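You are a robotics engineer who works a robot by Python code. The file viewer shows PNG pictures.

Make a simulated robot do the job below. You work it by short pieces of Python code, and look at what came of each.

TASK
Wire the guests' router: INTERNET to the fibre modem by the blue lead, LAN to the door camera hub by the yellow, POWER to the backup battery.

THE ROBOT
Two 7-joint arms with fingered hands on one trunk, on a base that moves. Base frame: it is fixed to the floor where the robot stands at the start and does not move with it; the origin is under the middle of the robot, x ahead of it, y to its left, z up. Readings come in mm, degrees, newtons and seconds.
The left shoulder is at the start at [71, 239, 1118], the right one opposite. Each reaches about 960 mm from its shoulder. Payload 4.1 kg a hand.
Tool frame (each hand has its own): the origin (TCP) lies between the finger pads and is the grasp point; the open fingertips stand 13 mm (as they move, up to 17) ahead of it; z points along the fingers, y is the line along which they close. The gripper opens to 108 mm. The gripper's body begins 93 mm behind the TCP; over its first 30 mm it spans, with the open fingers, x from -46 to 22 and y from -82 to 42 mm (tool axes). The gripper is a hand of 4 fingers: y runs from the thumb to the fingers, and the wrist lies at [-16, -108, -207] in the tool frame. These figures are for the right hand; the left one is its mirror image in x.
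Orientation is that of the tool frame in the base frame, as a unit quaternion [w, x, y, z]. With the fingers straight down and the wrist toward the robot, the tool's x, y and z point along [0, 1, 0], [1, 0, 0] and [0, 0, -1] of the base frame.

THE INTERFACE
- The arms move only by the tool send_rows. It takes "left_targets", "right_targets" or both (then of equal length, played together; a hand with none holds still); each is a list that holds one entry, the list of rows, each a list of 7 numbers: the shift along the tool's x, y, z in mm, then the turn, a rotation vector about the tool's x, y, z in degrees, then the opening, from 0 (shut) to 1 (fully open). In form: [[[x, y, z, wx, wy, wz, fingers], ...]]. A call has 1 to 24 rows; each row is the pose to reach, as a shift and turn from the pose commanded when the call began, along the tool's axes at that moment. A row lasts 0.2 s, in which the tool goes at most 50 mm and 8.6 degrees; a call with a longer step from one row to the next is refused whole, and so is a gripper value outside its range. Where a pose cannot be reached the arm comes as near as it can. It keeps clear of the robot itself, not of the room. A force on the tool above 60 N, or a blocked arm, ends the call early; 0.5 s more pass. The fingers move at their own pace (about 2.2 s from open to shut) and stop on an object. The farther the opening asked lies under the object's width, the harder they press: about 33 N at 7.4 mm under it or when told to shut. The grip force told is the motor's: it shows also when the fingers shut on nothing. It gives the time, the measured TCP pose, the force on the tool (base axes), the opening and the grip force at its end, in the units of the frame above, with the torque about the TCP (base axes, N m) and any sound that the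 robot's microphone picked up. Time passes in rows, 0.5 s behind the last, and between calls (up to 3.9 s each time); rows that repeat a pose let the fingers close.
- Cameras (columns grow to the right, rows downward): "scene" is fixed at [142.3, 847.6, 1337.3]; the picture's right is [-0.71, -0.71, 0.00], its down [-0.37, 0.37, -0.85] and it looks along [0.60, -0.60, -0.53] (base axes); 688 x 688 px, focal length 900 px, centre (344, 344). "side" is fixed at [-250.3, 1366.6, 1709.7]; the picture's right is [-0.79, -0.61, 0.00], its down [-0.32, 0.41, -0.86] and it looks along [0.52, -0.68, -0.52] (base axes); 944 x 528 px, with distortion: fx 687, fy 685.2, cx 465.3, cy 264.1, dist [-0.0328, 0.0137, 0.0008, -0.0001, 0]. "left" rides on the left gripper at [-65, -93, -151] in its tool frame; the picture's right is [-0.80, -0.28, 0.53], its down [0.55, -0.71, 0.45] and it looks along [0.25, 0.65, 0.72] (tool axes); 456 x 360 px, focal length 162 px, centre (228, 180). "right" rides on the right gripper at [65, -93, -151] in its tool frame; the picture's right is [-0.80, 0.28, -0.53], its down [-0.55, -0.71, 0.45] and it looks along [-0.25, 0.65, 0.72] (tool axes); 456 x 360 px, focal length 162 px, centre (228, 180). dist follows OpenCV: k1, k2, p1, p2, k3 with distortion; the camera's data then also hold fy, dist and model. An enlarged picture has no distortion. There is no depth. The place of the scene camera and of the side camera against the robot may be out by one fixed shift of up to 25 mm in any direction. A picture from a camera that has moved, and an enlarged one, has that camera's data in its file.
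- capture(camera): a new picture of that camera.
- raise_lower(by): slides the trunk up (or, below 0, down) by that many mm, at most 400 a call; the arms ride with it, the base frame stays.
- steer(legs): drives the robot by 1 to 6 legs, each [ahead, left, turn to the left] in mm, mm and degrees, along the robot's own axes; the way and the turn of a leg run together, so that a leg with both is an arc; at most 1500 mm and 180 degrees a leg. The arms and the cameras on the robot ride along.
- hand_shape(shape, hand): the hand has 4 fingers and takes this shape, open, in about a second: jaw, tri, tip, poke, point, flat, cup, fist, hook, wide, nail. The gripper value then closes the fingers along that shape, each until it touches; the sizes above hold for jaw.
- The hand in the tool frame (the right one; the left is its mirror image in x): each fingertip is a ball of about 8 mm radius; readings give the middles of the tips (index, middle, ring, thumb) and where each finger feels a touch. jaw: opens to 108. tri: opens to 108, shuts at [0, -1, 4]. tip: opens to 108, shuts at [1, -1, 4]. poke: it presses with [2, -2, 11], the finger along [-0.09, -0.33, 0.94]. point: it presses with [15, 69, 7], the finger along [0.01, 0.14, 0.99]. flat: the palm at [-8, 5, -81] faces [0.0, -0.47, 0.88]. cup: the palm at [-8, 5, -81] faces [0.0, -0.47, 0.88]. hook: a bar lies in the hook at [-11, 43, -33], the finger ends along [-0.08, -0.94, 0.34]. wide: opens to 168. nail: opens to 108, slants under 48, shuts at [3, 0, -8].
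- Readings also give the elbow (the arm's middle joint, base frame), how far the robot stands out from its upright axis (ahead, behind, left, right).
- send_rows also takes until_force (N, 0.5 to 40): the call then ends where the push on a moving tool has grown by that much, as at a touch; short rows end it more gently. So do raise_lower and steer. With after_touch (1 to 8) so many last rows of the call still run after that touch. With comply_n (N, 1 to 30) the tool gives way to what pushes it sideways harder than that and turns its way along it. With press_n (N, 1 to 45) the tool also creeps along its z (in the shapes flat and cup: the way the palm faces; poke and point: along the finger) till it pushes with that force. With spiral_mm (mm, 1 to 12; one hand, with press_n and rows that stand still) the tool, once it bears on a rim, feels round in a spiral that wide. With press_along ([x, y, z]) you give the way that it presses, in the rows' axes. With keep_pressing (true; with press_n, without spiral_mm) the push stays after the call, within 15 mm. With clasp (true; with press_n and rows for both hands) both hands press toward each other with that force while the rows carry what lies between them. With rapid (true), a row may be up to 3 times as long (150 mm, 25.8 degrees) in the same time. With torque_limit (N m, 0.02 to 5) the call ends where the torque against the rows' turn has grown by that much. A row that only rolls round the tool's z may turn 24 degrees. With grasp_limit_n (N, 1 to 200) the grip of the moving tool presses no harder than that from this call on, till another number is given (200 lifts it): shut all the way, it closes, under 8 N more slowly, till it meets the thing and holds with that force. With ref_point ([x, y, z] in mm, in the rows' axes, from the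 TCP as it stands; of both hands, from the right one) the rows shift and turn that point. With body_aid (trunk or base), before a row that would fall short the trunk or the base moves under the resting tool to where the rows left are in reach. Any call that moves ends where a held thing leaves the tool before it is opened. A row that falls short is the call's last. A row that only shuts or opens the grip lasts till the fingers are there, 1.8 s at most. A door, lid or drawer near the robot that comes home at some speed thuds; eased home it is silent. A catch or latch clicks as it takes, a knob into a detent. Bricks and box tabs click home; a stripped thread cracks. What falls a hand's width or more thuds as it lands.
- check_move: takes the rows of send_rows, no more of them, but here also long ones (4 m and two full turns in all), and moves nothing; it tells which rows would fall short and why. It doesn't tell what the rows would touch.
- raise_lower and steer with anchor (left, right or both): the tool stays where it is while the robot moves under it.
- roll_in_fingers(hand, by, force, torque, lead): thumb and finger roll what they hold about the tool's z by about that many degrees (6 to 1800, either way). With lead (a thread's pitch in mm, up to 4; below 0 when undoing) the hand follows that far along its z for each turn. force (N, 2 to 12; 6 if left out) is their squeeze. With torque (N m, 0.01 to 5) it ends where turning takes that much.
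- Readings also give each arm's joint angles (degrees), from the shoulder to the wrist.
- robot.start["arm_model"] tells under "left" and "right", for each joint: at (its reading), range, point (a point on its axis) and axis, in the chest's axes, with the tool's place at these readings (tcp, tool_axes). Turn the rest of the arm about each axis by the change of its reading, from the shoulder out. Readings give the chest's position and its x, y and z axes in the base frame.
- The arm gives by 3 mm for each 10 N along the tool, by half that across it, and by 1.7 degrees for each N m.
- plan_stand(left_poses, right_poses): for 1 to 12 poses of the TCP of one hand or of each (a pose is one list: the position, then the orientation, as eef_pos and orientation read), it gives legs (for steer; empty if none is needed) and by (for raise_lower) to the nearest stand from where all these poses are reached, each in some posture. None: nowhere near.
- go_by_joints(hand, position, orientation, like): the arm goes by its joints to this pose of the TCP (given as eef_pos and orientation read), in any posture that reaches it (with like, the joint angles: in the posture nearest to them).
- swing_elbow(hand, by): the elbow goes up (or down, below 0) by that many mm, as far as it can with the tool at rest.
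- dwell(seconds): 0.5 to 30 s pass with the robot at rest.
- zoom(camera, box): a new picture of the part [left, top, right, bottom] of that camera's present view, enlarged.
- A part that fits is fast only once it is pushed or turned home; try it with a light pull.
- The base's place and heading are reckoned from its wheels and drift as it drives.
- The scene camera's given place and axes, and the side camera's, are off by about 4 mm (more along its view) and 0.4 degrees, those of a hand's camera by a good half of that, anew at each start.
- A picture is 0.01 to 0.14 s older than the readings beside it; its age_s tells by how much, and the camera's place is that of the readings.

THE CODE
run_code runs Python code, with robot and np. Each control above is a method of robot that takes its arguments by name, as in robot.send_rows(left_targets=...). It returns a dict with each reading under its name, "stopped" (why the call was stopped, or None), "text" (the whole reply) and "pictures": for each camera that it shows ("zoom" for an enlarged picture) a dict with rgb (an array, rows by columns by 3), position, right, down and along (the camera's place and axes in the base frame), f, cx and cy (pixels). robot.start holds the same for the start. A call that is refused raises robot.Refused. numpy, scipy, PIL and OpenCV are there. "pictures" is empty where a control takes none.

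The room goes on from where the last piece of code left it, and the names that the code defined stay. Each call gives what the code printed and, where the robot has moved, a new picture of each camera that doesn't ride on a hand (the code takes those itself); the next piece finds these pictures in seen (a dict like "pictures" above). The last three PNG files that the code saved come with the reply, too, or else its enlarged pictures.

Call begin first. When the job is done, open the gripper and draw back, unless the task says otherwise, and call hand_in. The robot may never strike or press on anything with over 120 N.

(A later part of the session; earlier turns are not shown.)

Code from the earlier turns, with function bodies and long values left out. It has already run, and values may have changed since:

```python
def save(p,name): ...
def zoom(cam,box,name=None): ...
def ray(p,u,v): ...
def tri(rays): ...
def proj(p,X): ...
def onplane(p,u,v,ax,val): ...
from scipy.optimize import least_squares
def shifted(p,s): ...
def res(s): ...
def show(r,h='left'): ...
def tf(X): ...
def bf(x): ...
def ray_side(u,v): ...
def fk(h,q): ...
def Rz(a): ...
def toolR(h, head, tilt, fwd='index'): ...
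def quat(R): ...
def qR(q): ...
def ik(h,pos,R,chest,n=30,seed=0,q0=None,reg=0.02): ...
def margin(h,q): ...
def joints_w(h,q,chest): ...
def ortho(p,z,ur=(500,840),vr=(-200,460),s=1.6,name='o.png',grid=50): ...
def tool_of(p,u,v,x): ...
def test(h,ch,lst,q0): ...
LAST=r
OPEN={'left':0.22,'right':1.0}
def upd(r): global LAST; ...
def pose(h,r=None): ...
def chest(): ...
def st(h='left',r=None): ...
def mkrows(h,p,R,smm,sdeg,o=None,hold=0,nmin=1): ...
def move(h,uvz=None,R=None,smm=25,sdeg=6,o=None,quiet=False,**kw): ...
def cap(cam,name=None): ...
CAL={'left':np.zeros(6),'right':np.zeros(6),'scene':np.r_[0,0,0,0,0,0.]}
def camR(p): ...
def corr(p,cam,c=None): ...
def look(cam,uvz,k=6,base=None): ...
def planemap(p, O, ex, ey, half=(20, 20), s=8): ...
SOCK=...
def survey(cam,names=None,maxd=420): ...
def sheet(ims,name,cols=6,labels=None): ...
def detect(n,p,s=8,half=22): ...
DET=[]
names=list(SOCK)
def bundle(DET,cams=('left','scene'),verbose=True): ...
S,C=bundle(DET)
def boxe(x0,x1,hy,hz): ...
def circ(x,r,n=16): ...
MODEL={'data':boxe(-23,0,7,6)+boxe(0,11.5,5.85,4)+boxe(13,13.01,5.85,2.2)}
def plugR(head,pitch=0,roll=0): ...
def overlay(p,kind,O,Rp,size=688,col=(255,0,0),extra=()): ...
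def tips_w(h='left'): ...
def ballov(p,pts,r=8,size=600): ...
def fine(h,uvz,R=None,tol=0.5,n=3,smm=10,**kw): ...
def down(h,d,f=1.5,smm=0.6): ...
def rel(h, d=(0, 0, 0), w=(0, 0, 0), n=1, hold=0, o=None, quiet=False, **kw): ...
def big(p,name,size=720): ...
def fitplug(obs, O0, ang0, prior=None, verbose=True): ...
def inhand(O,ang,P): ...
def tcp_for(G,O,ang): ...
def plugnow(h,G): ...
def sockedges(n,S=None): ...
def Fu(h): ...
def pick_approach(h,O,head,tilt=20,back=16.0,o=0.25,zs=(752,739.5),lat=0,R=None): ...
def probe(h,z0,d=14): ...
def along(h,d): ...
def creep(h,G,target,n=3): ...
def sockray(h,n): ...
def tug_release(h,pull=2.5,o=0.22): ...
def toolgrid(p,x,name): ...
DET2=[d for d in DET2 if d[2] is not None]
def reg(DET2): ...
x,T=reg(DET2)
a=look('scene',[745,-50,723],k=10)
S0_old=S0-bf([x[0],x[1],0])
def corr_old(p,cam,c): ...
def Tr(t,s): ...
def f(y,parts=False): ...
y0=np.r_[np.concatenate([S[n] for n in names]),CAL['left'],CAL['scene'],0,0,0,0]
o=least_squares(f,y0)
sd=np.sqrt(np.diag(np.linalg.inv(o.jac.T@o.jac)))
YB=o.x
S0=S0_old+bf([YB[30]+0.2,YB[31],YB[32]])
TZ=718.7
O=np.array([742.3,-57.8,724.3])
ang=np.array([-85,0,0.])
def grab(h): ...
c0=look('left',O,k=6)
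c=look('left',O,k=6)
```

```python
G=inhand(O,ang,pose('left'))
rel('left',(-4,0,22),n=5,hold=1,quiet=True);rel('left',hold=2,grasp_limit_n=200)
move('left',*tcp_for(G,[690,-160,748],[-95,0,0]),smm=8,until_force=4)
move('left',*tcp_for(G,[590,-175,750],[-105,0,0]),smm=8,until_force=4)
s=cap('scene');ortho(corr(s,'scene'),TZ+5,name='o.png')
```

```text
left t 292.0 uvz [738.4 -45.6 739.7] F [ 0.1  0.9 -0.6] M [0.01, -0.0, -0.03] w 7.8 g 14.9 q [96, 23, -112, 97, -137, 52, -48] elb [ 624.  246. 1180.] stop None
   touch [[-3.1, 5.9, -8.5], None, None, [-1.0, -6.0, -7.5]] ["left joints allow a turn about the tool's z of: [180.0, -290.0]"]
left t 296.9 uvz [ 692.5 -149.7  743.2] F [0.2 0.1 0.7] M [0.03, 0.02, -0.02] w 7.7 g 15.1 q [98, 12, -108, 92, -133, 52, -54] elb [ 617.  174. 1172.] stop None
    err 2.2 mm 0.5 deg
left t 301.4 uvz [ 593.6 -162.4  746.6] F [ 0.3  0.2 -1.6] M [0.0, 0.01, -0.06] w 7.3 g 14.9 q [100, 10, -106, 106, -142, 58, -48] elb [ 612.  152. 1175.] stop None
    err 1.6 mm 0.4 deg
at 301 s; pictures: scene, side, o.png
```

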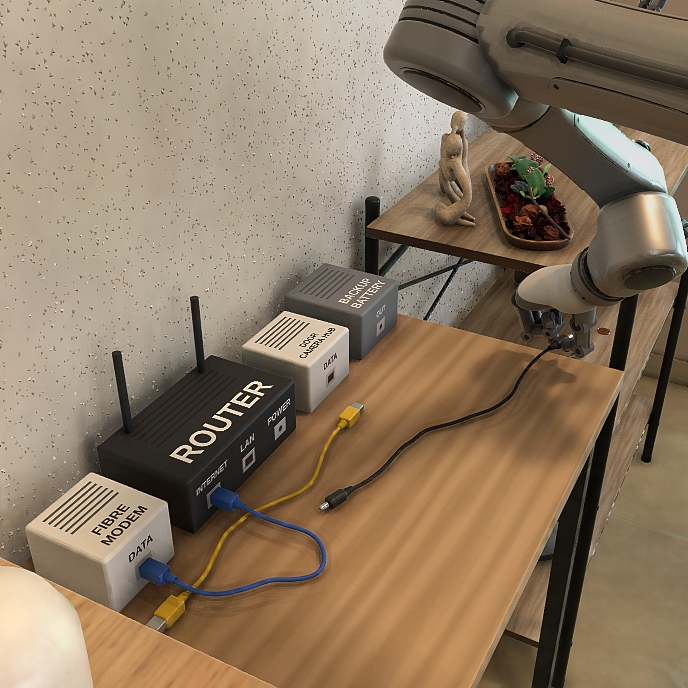

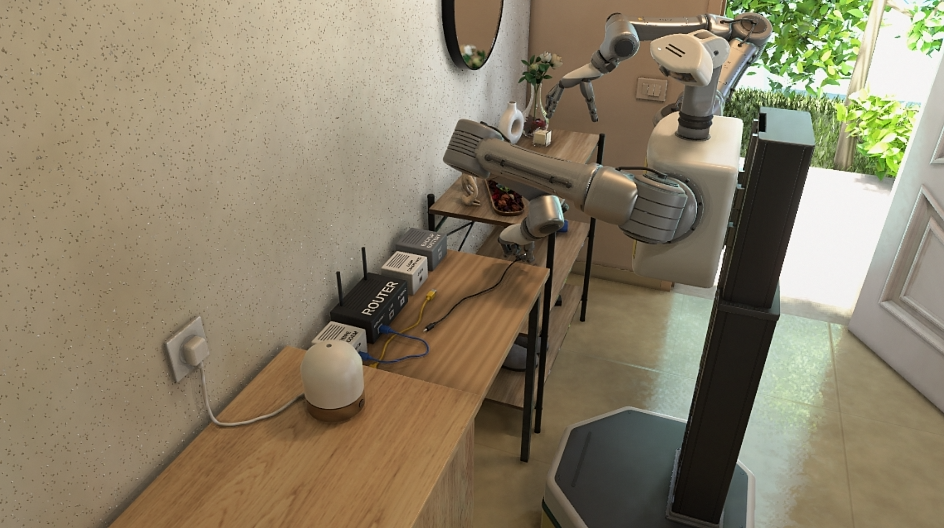

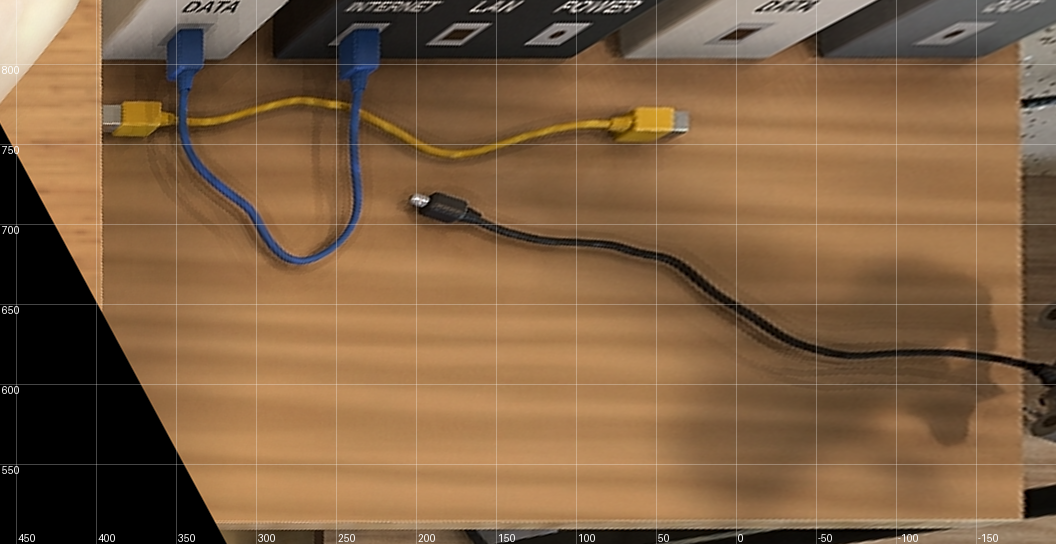

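```python
def putdown(h,G,P,head,zplug=724.3,o=0.2):
    move(h,*tcp_for(G,[P[0],P[1],zplug+18],[head,0,0]),smm=8,until_force=4,quiet=True)
    move(h,*tcp_for(G,[P[0],P[1],zplug+5],[head,0,0]),smm=4,until_force=3,quiet=True)
    down(h,9,f=1.5)
    rel(h,(0,0,0.8),quiet=True);rel(h,o=o,hold=2,quiet=True);rel(h,(0,0,40),n=5,until_force=5)
putdown('left',G,[570,-150],-100)
move('left',[640,0,800],toolR('left',-10,15),quiet=True)
s=cap('scene');ortho(corr(s,'scene'),TZ+5,name='o.png');a=look('scene',[710,188,724],k=10);save(a,'p2.png')
move('left',[700,160,770],toolR('left',75,15))
c=look('left',[710,188,724],k=8);big(c,'p1.png')
```

```text
left t 307.0 uvz [ 574.  -138.9  721.4] F [ 0.3  0.5 -0.4] M [0.0, 0.0, 0.0] w 6.8 g 19.8 q [95, 9, -108, 109, -145, 65, -41] elb [ 618.  154. 1143.] stop stopped in row 10 (left hand): the force on the tool changed by as much as was asked; the commanded pose now lies on the row's line, as far along as the tool got
   touch [[-5.0, 6.2, -7.1], None, None, [-3.6, -5.7, -7.3]]
left t 311.1 uvz [ 573.2 -137.   759.7] F [ 0.2 -1.4  0.1] M [0.02, 0.0, 0.01] w 22.0 g 0.1 q [99, 11, -105, 112, -141, 66, -42] elb [ 615.  161. 1178.] stop None
   touch None ["left joints allow a turn about the tool's z of: [170.0, -320.0]"]
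left t 318.0 uvz [699.  161.9 770.6] F [ 0.9 -0.7 -0.1] M [-0.02, -0.02, -0.01] w 22.0 g 0.1 q [83, 31, -101, 67, -70, 100, 38] elb [ 617.  318. 1109.] stop None
    err 2.3 mm 0.7 deg
at 318 s; pictures: scene, side, o.png, p2.png, p1.png
```

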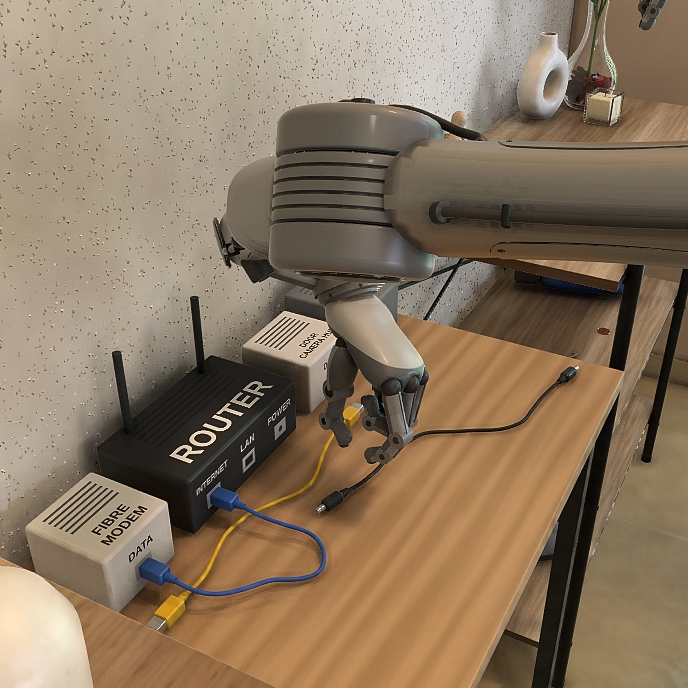

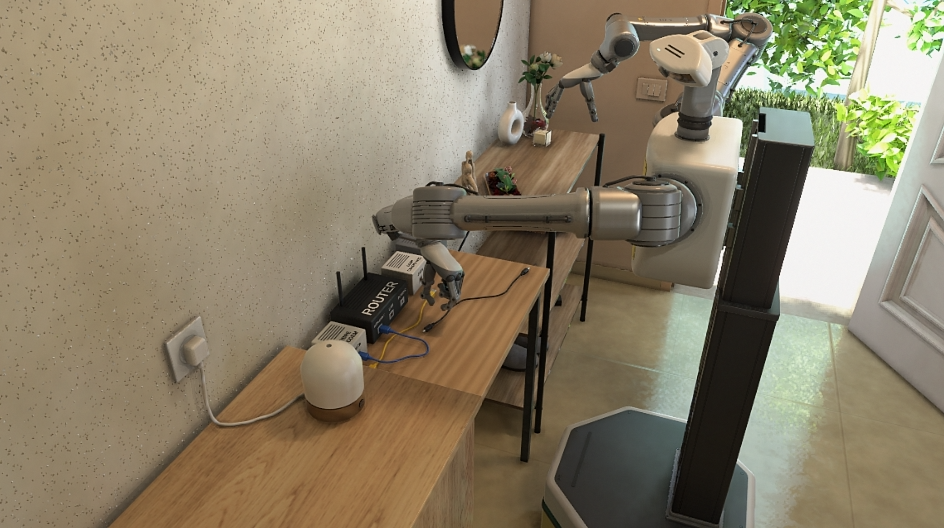

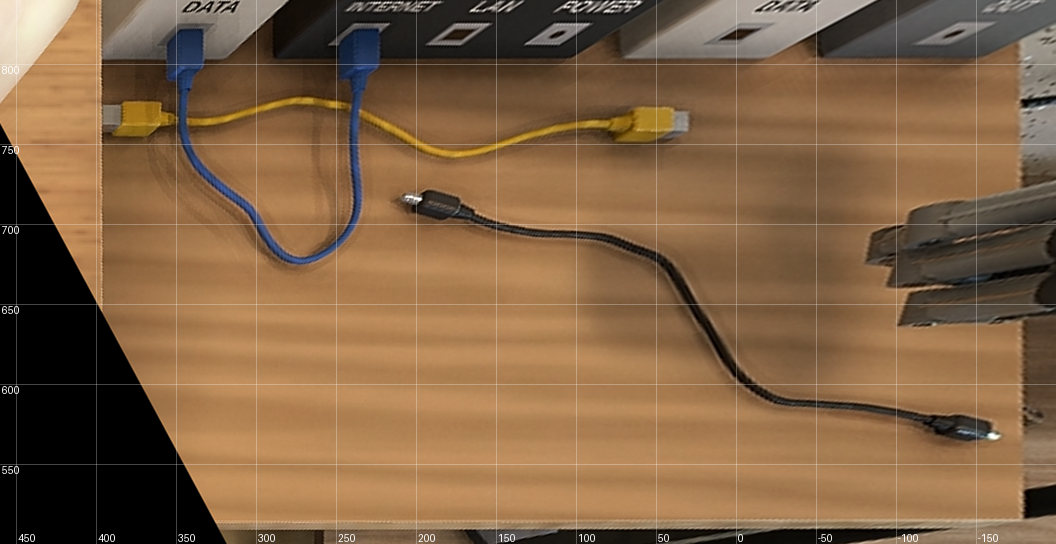

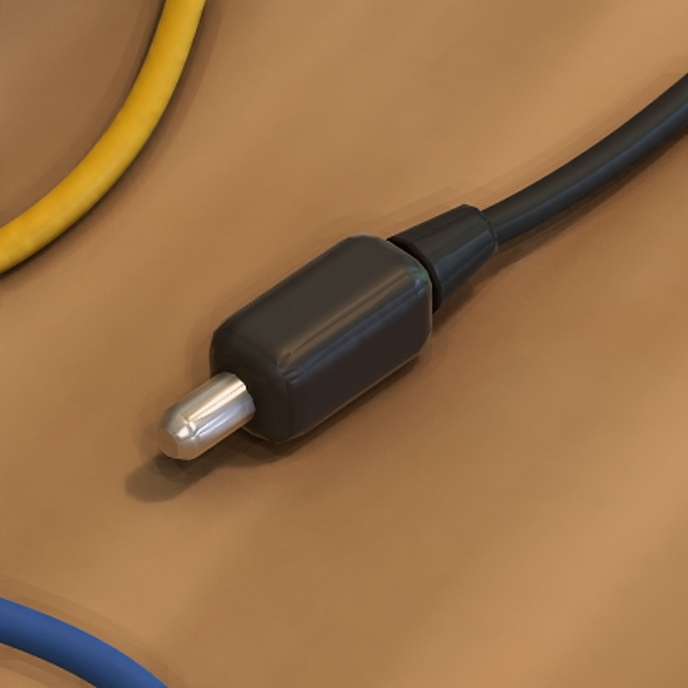

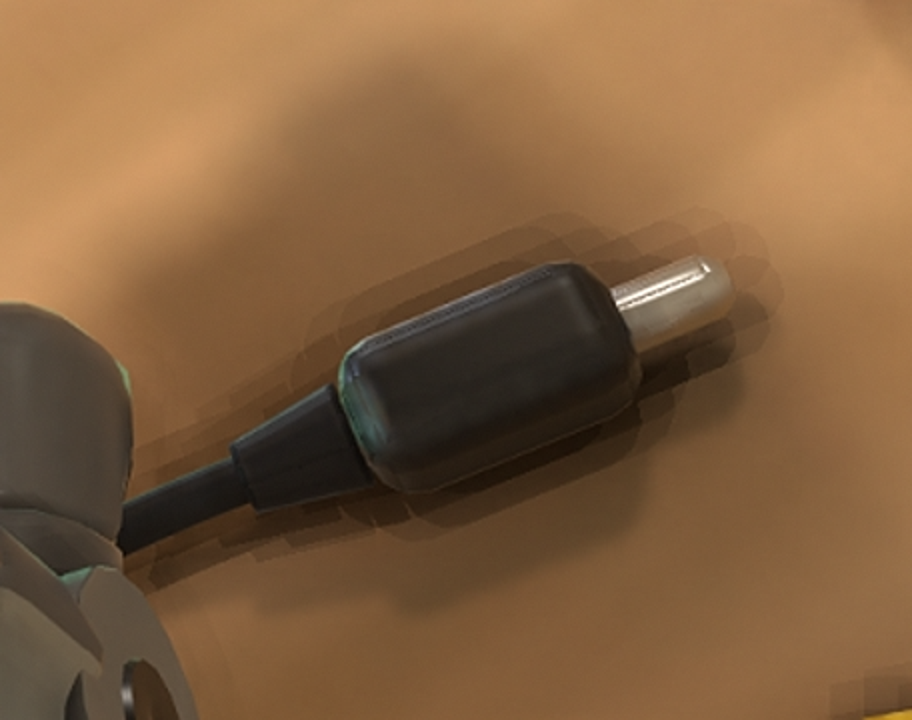

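```python
TIP=(10.7,0,0);REAR=(-22,0,0)
O,ang=fitplug([(c,2,{TIP:(731,281),REAR:(357,432)}),(a,1,{TIP:(168,442),REAR:(405,287)})],[712,195,724.3],[78,0,0],prior=[10,10,1,10,1,.1])
ov0=overlay(a,'pow',O,plugR(*ang),500)
pick_approach('left',O,ang[0],tilt=15,back=12,o=0.19,zs=(742,726.5))
c0=look('left',O,k=6)
if tf(pose('left')[0])[2]<721.5: grab('left')
c=look('left',O,k=6);sheet([ov0,overlay(c0,'pow',O,plugR(*ang),500),overlay(c,'pow',O,plugR(*ang),500)],'ov.png')
```

```text
O [715.  198.8 724.2] head,pitch,roll [73.4  0.8  0. ] sd [0.1 0.1 0.2 0.4 0.5 0.1] res [-3.1 -0.4 -2.  -0.6 -3.2  1.  -2.   0.4  0.3  0.4 -0.1 -0.5  0.8  0. ]
left t 321.1 uvz [711.  187.7 725.8] F [-0.3  0.1  1.9] M [0.02, 0.01, -0.04] w 21.2 g 0.0 q [80, 30, -103, 63, -73, 98, 33] elb [ 612.  319. 1084.] stop None
    iters 2 err [-0.6  0.4 -0.7] rot [-0.1, -0.16, 0.29]
left t 324.3 uvz [712.5 188.1 721.5] F [0.8 0.1 1.3] M [-0.01, 0.02, 0.0] w 20.1 g 0.1 q [79, 30, -103, 62, -74, 97, 32] elb [ 614.  320. 1078.] stop stopped in row 13 (left hand): the force on the tool changed by as much as was asked; the commanded pose now lies on the row's line, as far along as the tool got
   touch [[3.1, 13.7, 0.5], None, None, None]
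xy err [-0.9 -0.8  0. ]
left t 324.9 uvz [710.7 187.6 720.4] F [ 0.7 -0.   1.4] M [0.02, 0.03, -0.03] w 20.1 g 0.0 q [79, 30, -103, 62, -74, 97, 33] elb [ 614.  320. 1078.] stop None
   touch [[3.2, 13.7, 0.0], None, None, None] ["left joints allow a turn about the tool's z of: [250.0, -120.0]"]
left t 328.1 uvz [711.  186.3 720.1] F [ 0.8 -0.4  2. ] M [-0.0, -0.01, 0.01] w 10.8 g 6.3 q [79, 30, -103, 62, -74, 97, 33] elb [ 613.  321. 1082.] stop None
   touch [[-0.9, 6.8, -5.6], None, None, [-0.9, -4.5, -8.2]] ["left joints allow a turn about the tool's z of: [250.0, -120.0]"]
left t 329.6 uvz [711.2 186.5 720.2] F [-0.3  0.3  3.7] M [-0.03, -0.01, 0.01] w 8.1 g 19.8 q [79, 30, -103, 62, -74, 97, 33] elb [ 613.  321. 1082.] stop None
   touch [[-1.4, 6.7, -7.5], None, None, [0.2, -4.9, -5.9]] ["left joints allow a turn about the tool's z of: [250.0, -120.0]"]
at 330 s; pictures: scene, side, ov.png
```

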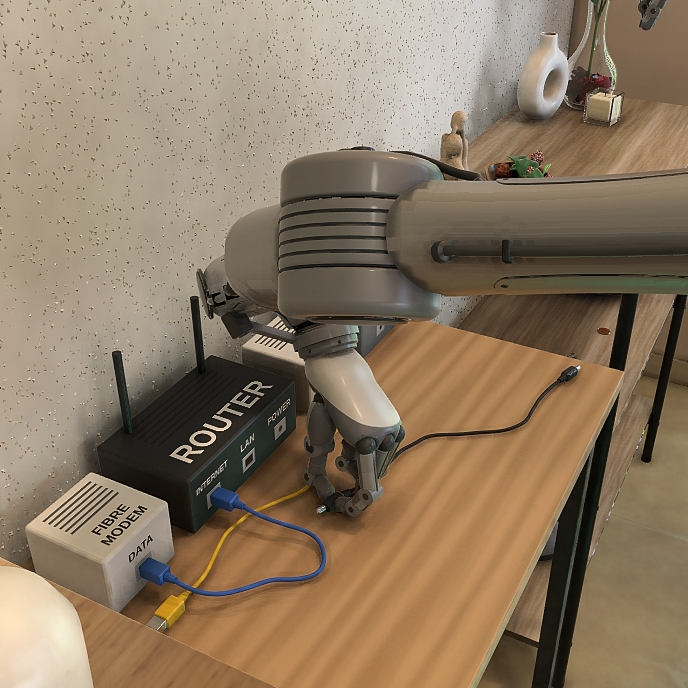

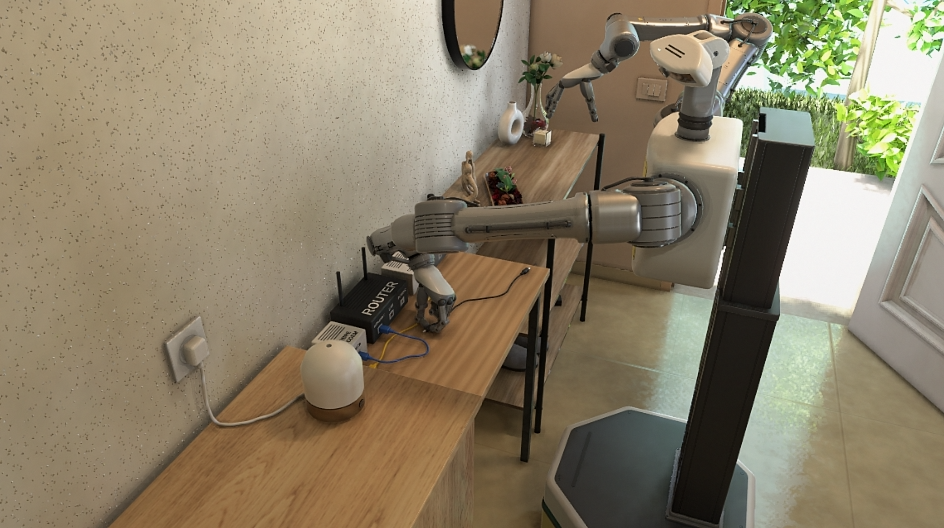

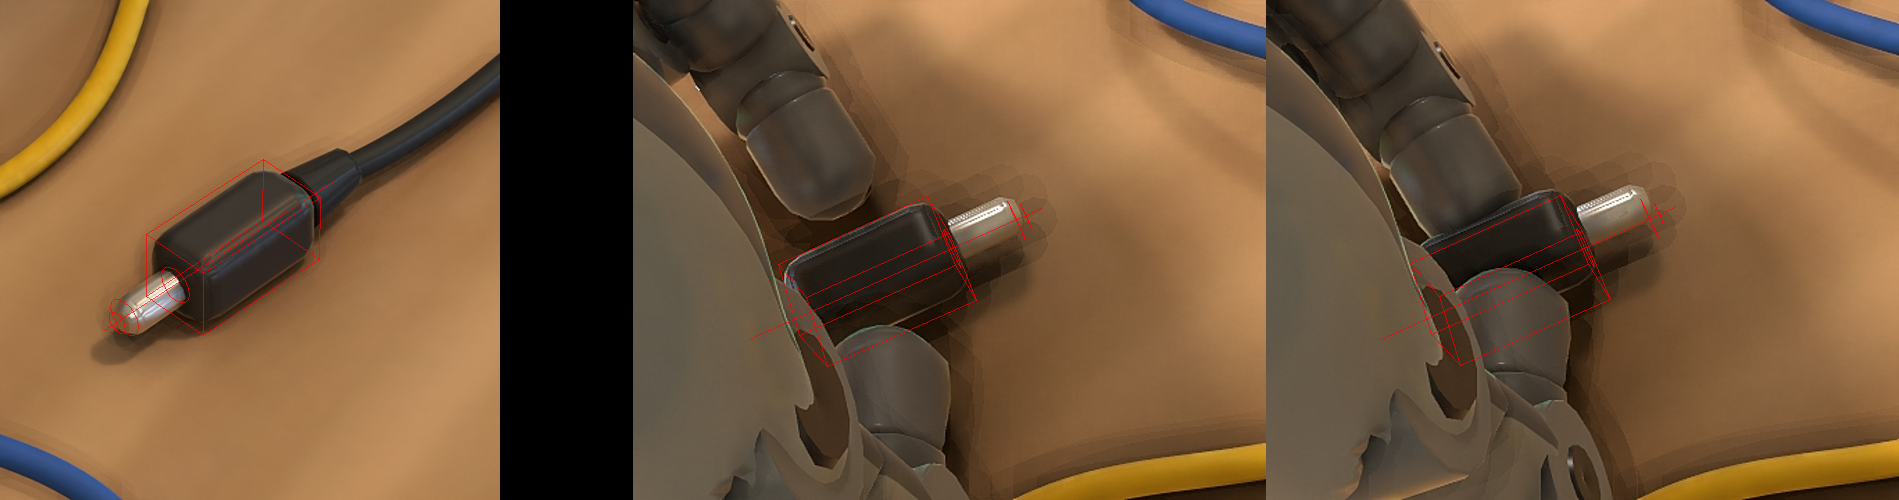

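```python
G=inhand(O,ang,pose('left'))
rel('left',(-4,-2,30),n=6,hold=1,quiet=True);rel('left',hold=2,grasp_limit_n=200)
move('left',*tcp_for(G,[630,225,756],[80,0,0]),smm=8,until_force=4)
move('left',*tcp_for(G,[565,285,750],[95,0,0]),smm=8,until_force=4)
putdown('left',G,[562,280],92)
move('left',[640,60,830],toolR('left',-10,15),quiet=True)
move('left',[700,-60,830],toolR('left',-80,10))
s=cap('scene');ortho(corr(s,'scene'),TZ+5,name='o.png')
```

```text
left t 332.6 uvz [707.2 184.  747.7] F [-0.2 -0.7 -0.9] M [-0.05, 0.04, 0.04] w 7.8 g 14.2 q [81, 32, -102, 66, -72, 98, 35] elb [ 615.  328. 1096.] stop None
   touch [[-2.7, 7.4, -7.6], None, None, [-0.9, -4.8, -7.7]] ["left joints allow a turn about the tool's z of: [250.0, -130.0]"]
left t 336.6 uvz [627.9 213.2 753.3] F [0.7 1.2 0.6] M [0.02, 0.03, 0.02] w 7.8 g 15.0 q [79, 42, -101, 85, -71, 93, 49] elb [ 596.  393. 1108.] stop None
    err 1.5 mm 0.5 deg
left t 340.5 uvz [566.2 273.4 744.9] F [-0.1 -0.1  0. ] M [-0.01, -0.02, 0.01] w 7.8 g 14.4 q [74, 56, -101, 97, -70, 86, 59] elb [ 545.  478. 1109.] stop None
    err 1.9 mm 0.4 deg
left t 345.9 uvz [561.6 267.5 719.2] F [-0.2  0.8  1. ] M [0.02, 0.02, -0.02] w 8.2 g 14.8 q [72, 52, -102, 95, -73, 85, 58] elb [ 554.  465. 1091.] stop stopped in row 13 (left hand): the force on the tool changed by as much as was asked; the commanded pose now lies on the row's line, as far along as the tool got
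   touch [[-3.1, 7.2, -8.6], None, None, [-1.6, -5.1, -9.4]]
left t 350.5 uvz [560.5 266.5 759.8] F [ 0.7 -0.  -0.3] M [0.01, 0.03, -0.03] w 22.8 g 0.0 q [75, 55, -101, 99, -71, 87, 60] elb [ 550.  471. 1118.] stop None
   touch None ["left joints allow a turn about the tool's z of: [250.0, -110.0]"]
left t 357.4 uvz [700.6 -59.3 829. ] F [ 0.9  0.  -0.3] M [-0.01, 0.0, 0.02] w 22.3 g 0.0 q [106, 24, -106, 104, -122, 65, -51] elb [ 613.  222. 1249.] stop None
    err 1.3 mm 0.5 deg
at 357 s; pictures: scene, side, o.png
```

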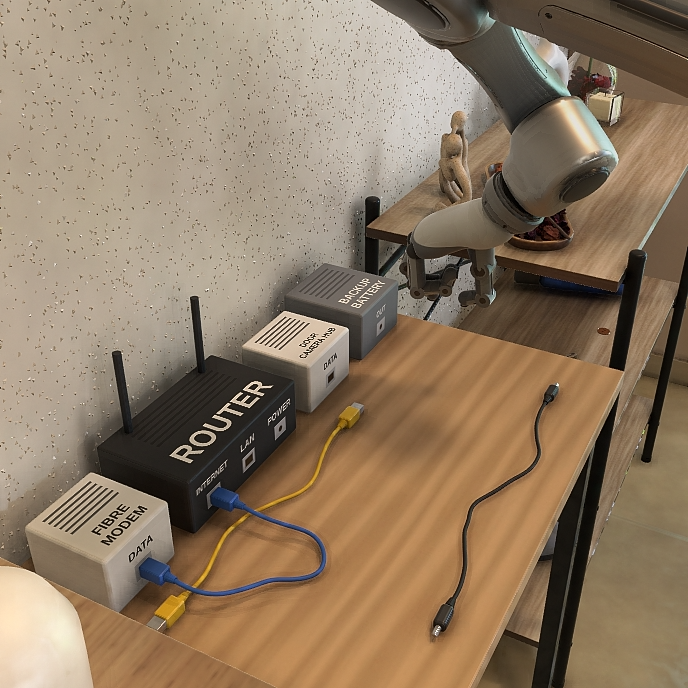

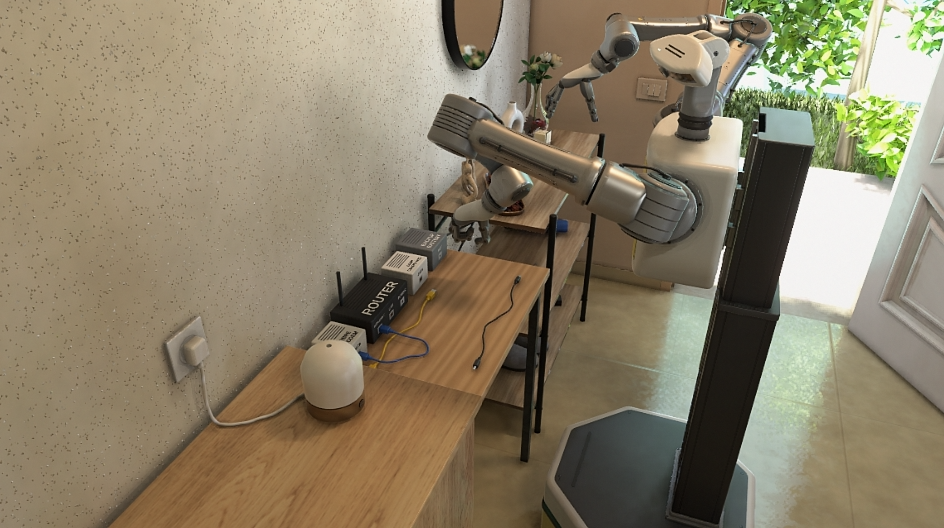

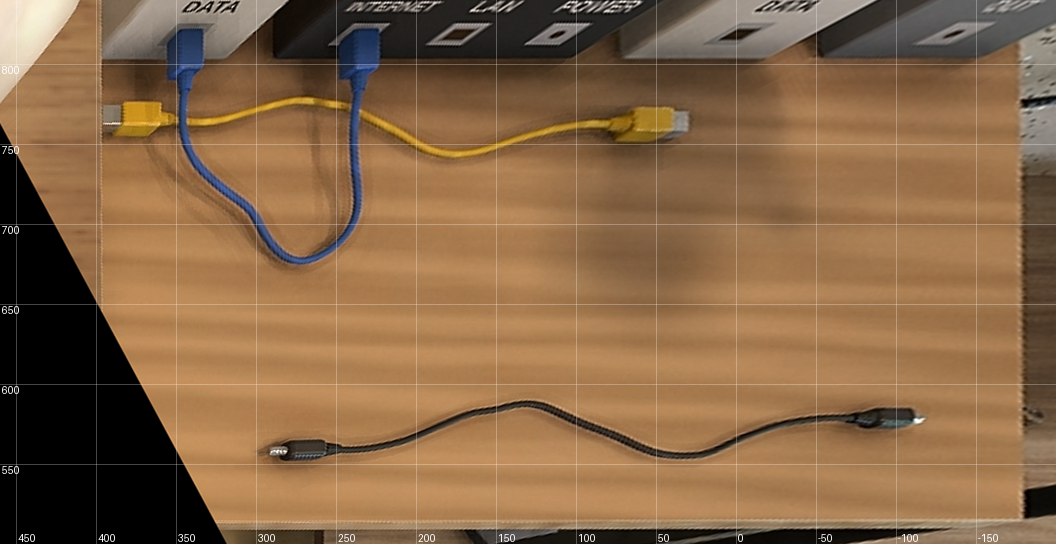

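```python
move('left',[660,60,820],toolR('left',-90,0),quiet=True)
r=upd(robot.hand_shape(shape='point',hand='left'));OPEN['left']=1.0
print(r['left_fingertips'],r['left_width'])
it=np.array(LAST['left_fingertips'][0]);Rp_=toolR('left',-90,0)
def tip_to(P): return tf(bf(P)-Rp_@it)
move('left',tip_to([770,57,800]),Rp_)
a=look('scene',[770,57,790],k=3);save(a,'p2.png');print(tips_w())
```

```text
[[-15.3, 69.4, -0.7], [10.9, -9.0, -55.5], [26.9, -10.2, -64.2], [-10.4, 35.5, -29.8]] 103.7
left t 361.6 uvz [700.3  74.3 799.9] F [0.4 0.1 0.3] M [-0.04, 0.0, -0.06] w 0.1 g 0.1 q [106, 36, -116, 113, -129, 57, -62] elb [ 599.  309. 1259.] stop None
    err 2.1 mm 0.2 deg
[array([768.6,  59.3, 800. ]), array([692.9,  85.6, 858. ]), array([690.1, 101.9, 867.1]), array([735.7,  63.2, 828.3])]
at 362 s; pictures: scene, side, p2.png
```

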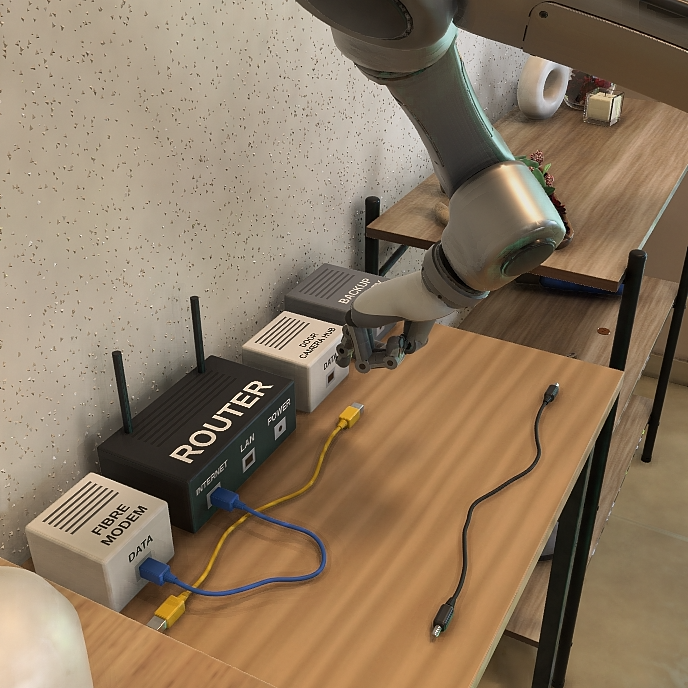

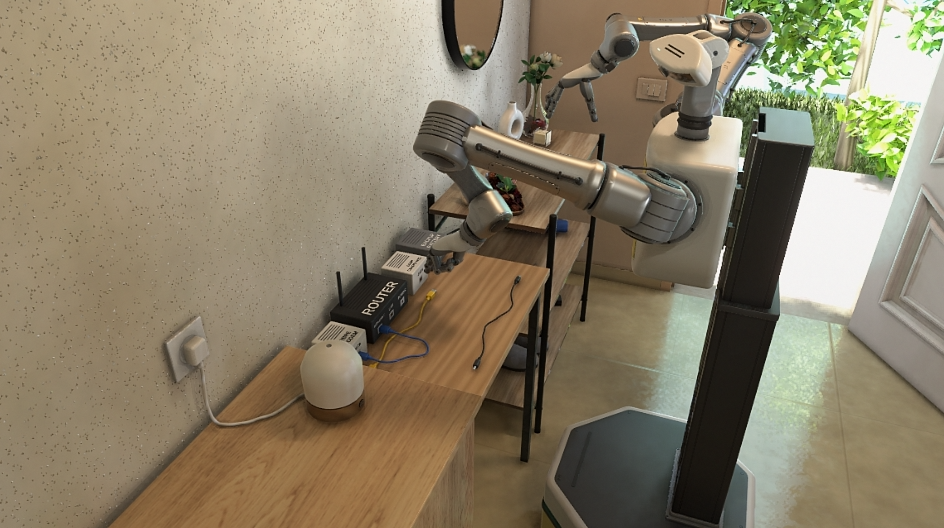

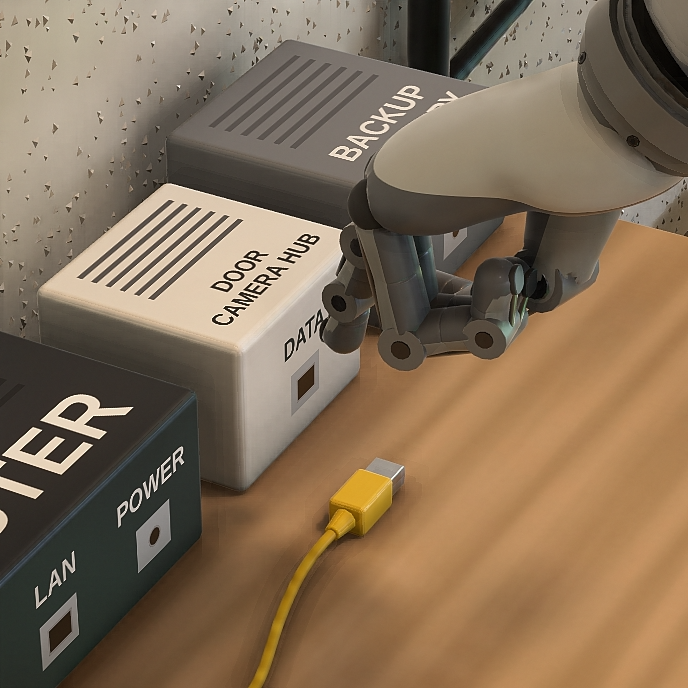

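```python
it=np.array(LAST['left_fingertips'][0])
move('left',tip_to([783,58,790]),Rp_,quiet=True)
move('left',tip_to([783,58,738]),Rp_,smm=5,until_force=3);print(tips_w()[0])
down('left',12);print(tips_w()[0])
rel('left',(0,0,0.8),quiet=True)
r=rel('left',(-52,0,0),n=16,until_force=4);print(tips_w()[0])
rel('left',(6,0,6),n=2,quiet=True);rel('left',(0,0,50),n=4,quiet=True)
s=cap('scene');ortho(corr(s,'scene'),TZ+5,name='o.png')
```

```text
left t 365.0 uvz [714.1  73.6 737.7] F [ 0.2 -0.1 -0.2] M [-0.01, -0.01, 0.01] w 0.1 g 0.0 q [99, 32, -118, 107, -135, 56, -60] elb [ 620.  295. 1210.] stop None
    err 0.9 mm 0.2 deg
[782.4  58.6 738. ]
left t 369.3 uvz [714.1  72.7 726.1] F [ 0.3 -0.6  0.6] M [-0.0, -0.05, -0.04] w 0.1 g 0.0 q [98, 31, -118, 106, -137, 57, -59] elb [ 622.  294. 1199.] stop None
   touch [[-15.1, 68.3, 5.4], None, None, None]
[782.7  57.7 727.3]
left t 373.3 uvz [664.   72.4 727.4] F [ 0.  -0.3  0.9] M [0.03, -0.04, 0.01] w 103.9 g 0.1 q [97, 30, -117, 115, -140, 64, -52] elb [ 620.  291. 1196.] stop None
   touch [[-13.6, 66.9, 5.7], None, None, None] ["left joints allow a turn about the tool's z of: [150.0, -280.0]"]
[732.2  57.  726.4]
at 375 s; pictures: scene, side, o.png
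```

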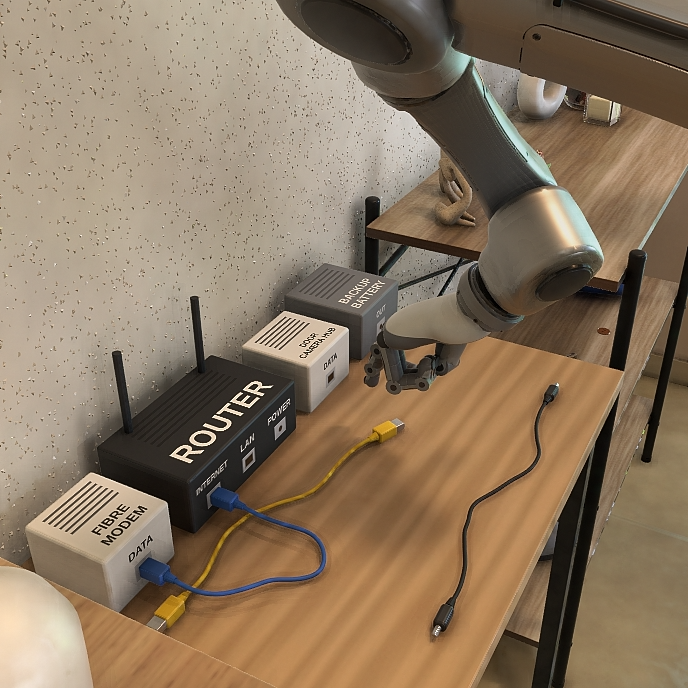

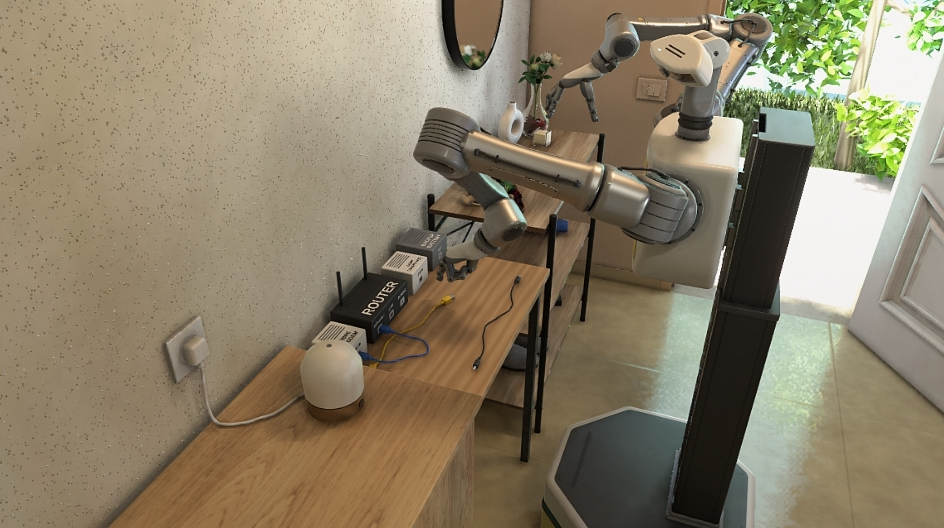

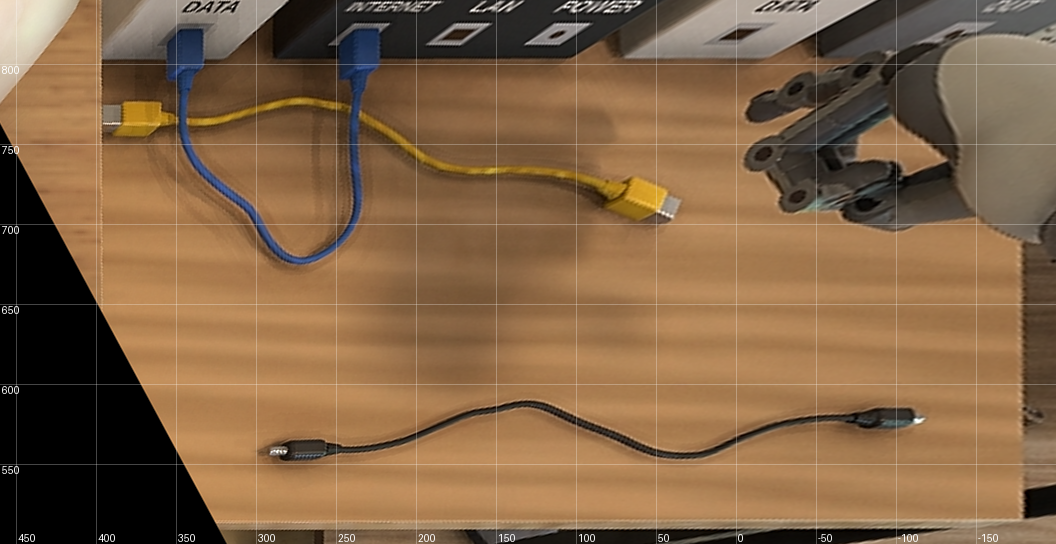

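```python
a=look('scene',[713,55,725],k=10);save(a,'p2.png')
move('left',[680,75,800],quiet=True)
upd(robot.hand_shape(shape='nail',hand='left'));rel('left',o=0.23,hold=2,quiet=True)
move('left',[720,78,760],toolR('left',-110,17))
c=look('left',[713,55,725],k=7);big(c,'p1.png')
```

```text
left t 380.6 uvz [719.9  79.1 759.4] F [ 0.5  0.2 -0.5] M [-0.01, -0.01, -0.04] w 26.1 g 0.0 q [95, 47, -116, 108, -146, 25, -71] elb [ 588.  398. 1213.] stop None
    err 1.2 mm 0.2 deg
at 381 s; pictures: scene, side, p2.png, p1.png
```

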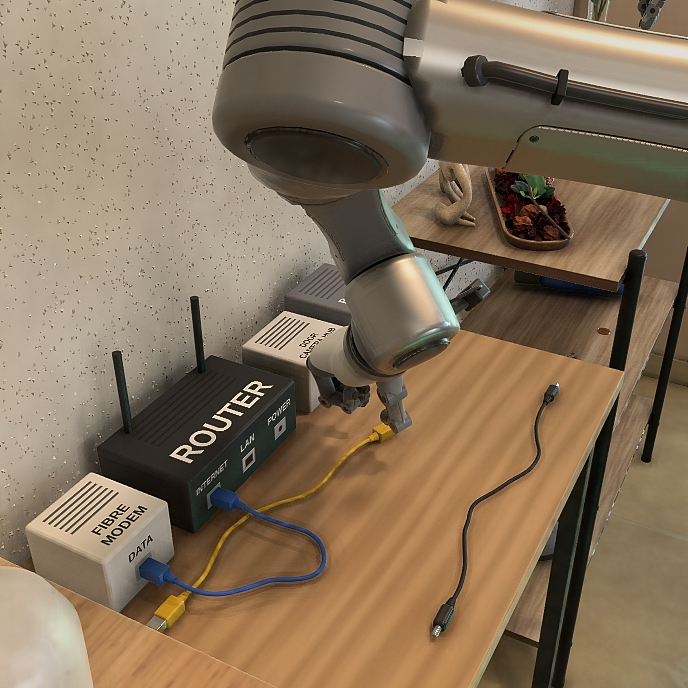

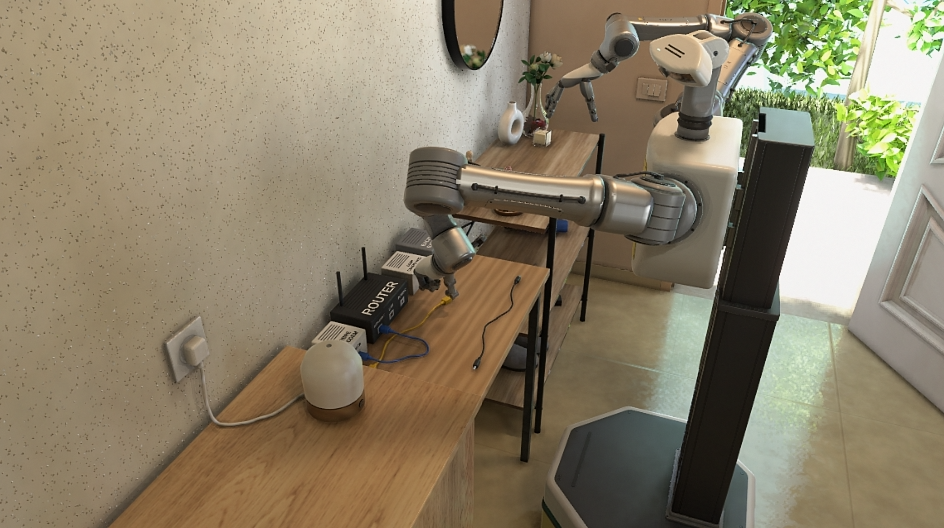

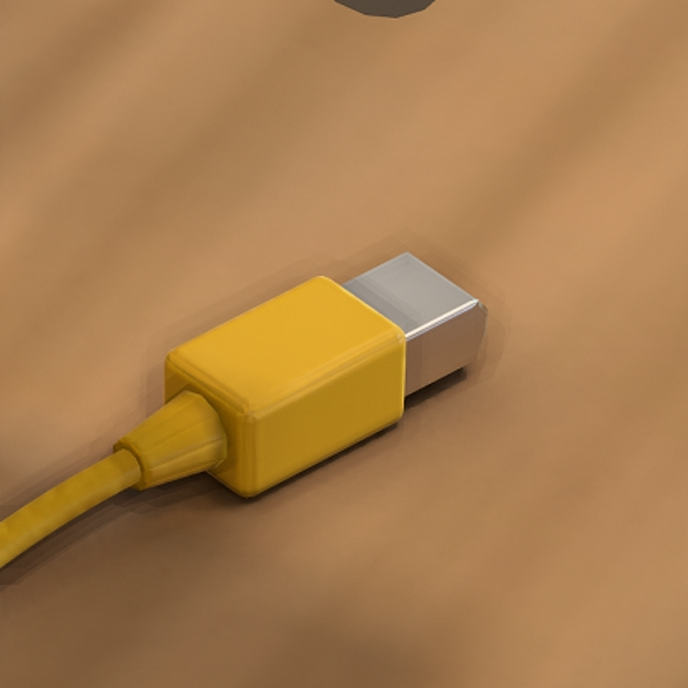

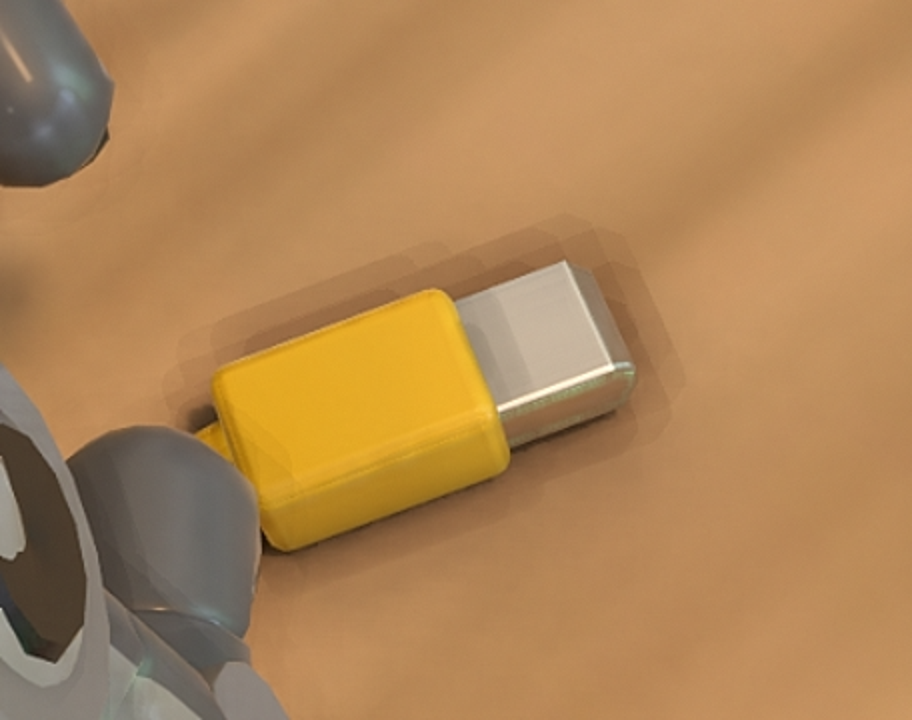

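```python
O,ang=fitplug([(a,1,dict(fl=(407,252),fr=(480,302),bl=(166,353),br=(250,414))),(c,2,dict(rl=(454,303),fl=(566,261),fr=(616,370),rr=(499,412),bl=(211,375),br=(261,504)))],[712,48,724.7],[-112,0,0],prior=[10,10,1,10,2,2])
pick_approach('left',O,ang[0],tilt=19,back=13.5,o=0.23,zs=(742,726.5))
c0=look('left',O,k=6)
if tf(pose('left')[0])[2]<722: grab('left')
c=look('left',O,k=6);sheet([overlay(c0,'data',O,plugR(*ang),500),overlay(c,'data',O,plugR(*ang),500)],'ov.png')
```

```text
O [710.8  54.1 725.1] head,pitch,roll [-112.4    0.4   -0.1] sd [0.1 0.1 0.2 0.4 0.5 1. ] res [-0.6 -0.  -1.6 -0.7 -0.3 -0.2  0.3 -0.2  0.4  0.3  0.5  0.1  0.4  0.1
  0.6  0.8  0.9 -1.1 -0.8  1.2 -0.1  0.6  0.4 -0.   0.2 -0.1]
left t 383.1 uvz [715.4  68.  727.8] F [-0.  -0.1  0.7] M [0.02, 0.0, -0.02] w 26.1 g 0.0 q [88, 46, -113, 104, -148, 23, -75] elb [ 590.  400. 1171.] stop None
    iters 2 err [-0.5  1.5  1.3] rot [0.2, 0.05, 0.23]
left t 386.1 uvz [714.3  66.9 720.8] F [ 0.1 -0.1  0.3] M [-0.05, 0.02, 0.0] w 26.5 g 0.0 q [88, 46, -112, 104, -147, 23, -77] elb [ 592.  406. 1162.] stop stopped in row 13 (left hand): the force on the tool changed by as much as was asked; the commanded pose now lies on the row's line, as far along as the tool got
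   touch None
xy err [ 1.6 -0.3  0. ]
left t 386.7 uvz [716.9  67.4 721.8] F [-0.4  0.1  1.6] M [0.02, -0.01, -0.01] w 26.4 g 0.1 q [88, 46, -112, 103, -146, 23, -77] elb [ 589.  402. 1162.] stop None
   touch [[2.4, 15.6, 0.3], None, None, [5.0, -14.2, -0.9]] ["left joints allow a turn about the tool's z of: [140.0, -360.0]"]
left t 389.9 uvz [716.7  66.6 720.1] F [ 0.3 -0.2  3.3] M [0.05, -0.0, 0.0] w 13.2 g 7.8 q [88, 46, -112, 103, -146, 23, -77] elb [ 591.  404. 1161.] stop None
   touch [[-1.8, 7.0, -8.2], None, None, [0.0, -7.9, -7.9]] ["left joints allow a turn about the tool's z of: [140.0, -360.0]"]
left t 391.5 uvz [716.4  66.8 719.9] F [-0.9 -0.1  3.2] M [0.03, -0.01, 0.03] w 12.4 g 20.2 q [88, 46, -112, 103, -146, 23, -77] elb [ 592.  402. 1164.] stop None
   touch [[-1.8, 6.9, -7.8], None, None, [0.5, -8.5, -6.5]] ["left joints allow a turn about the tool's z of: [140.0, -360.0]"]
at 392 s; pictures: scene, side, ov.png
```

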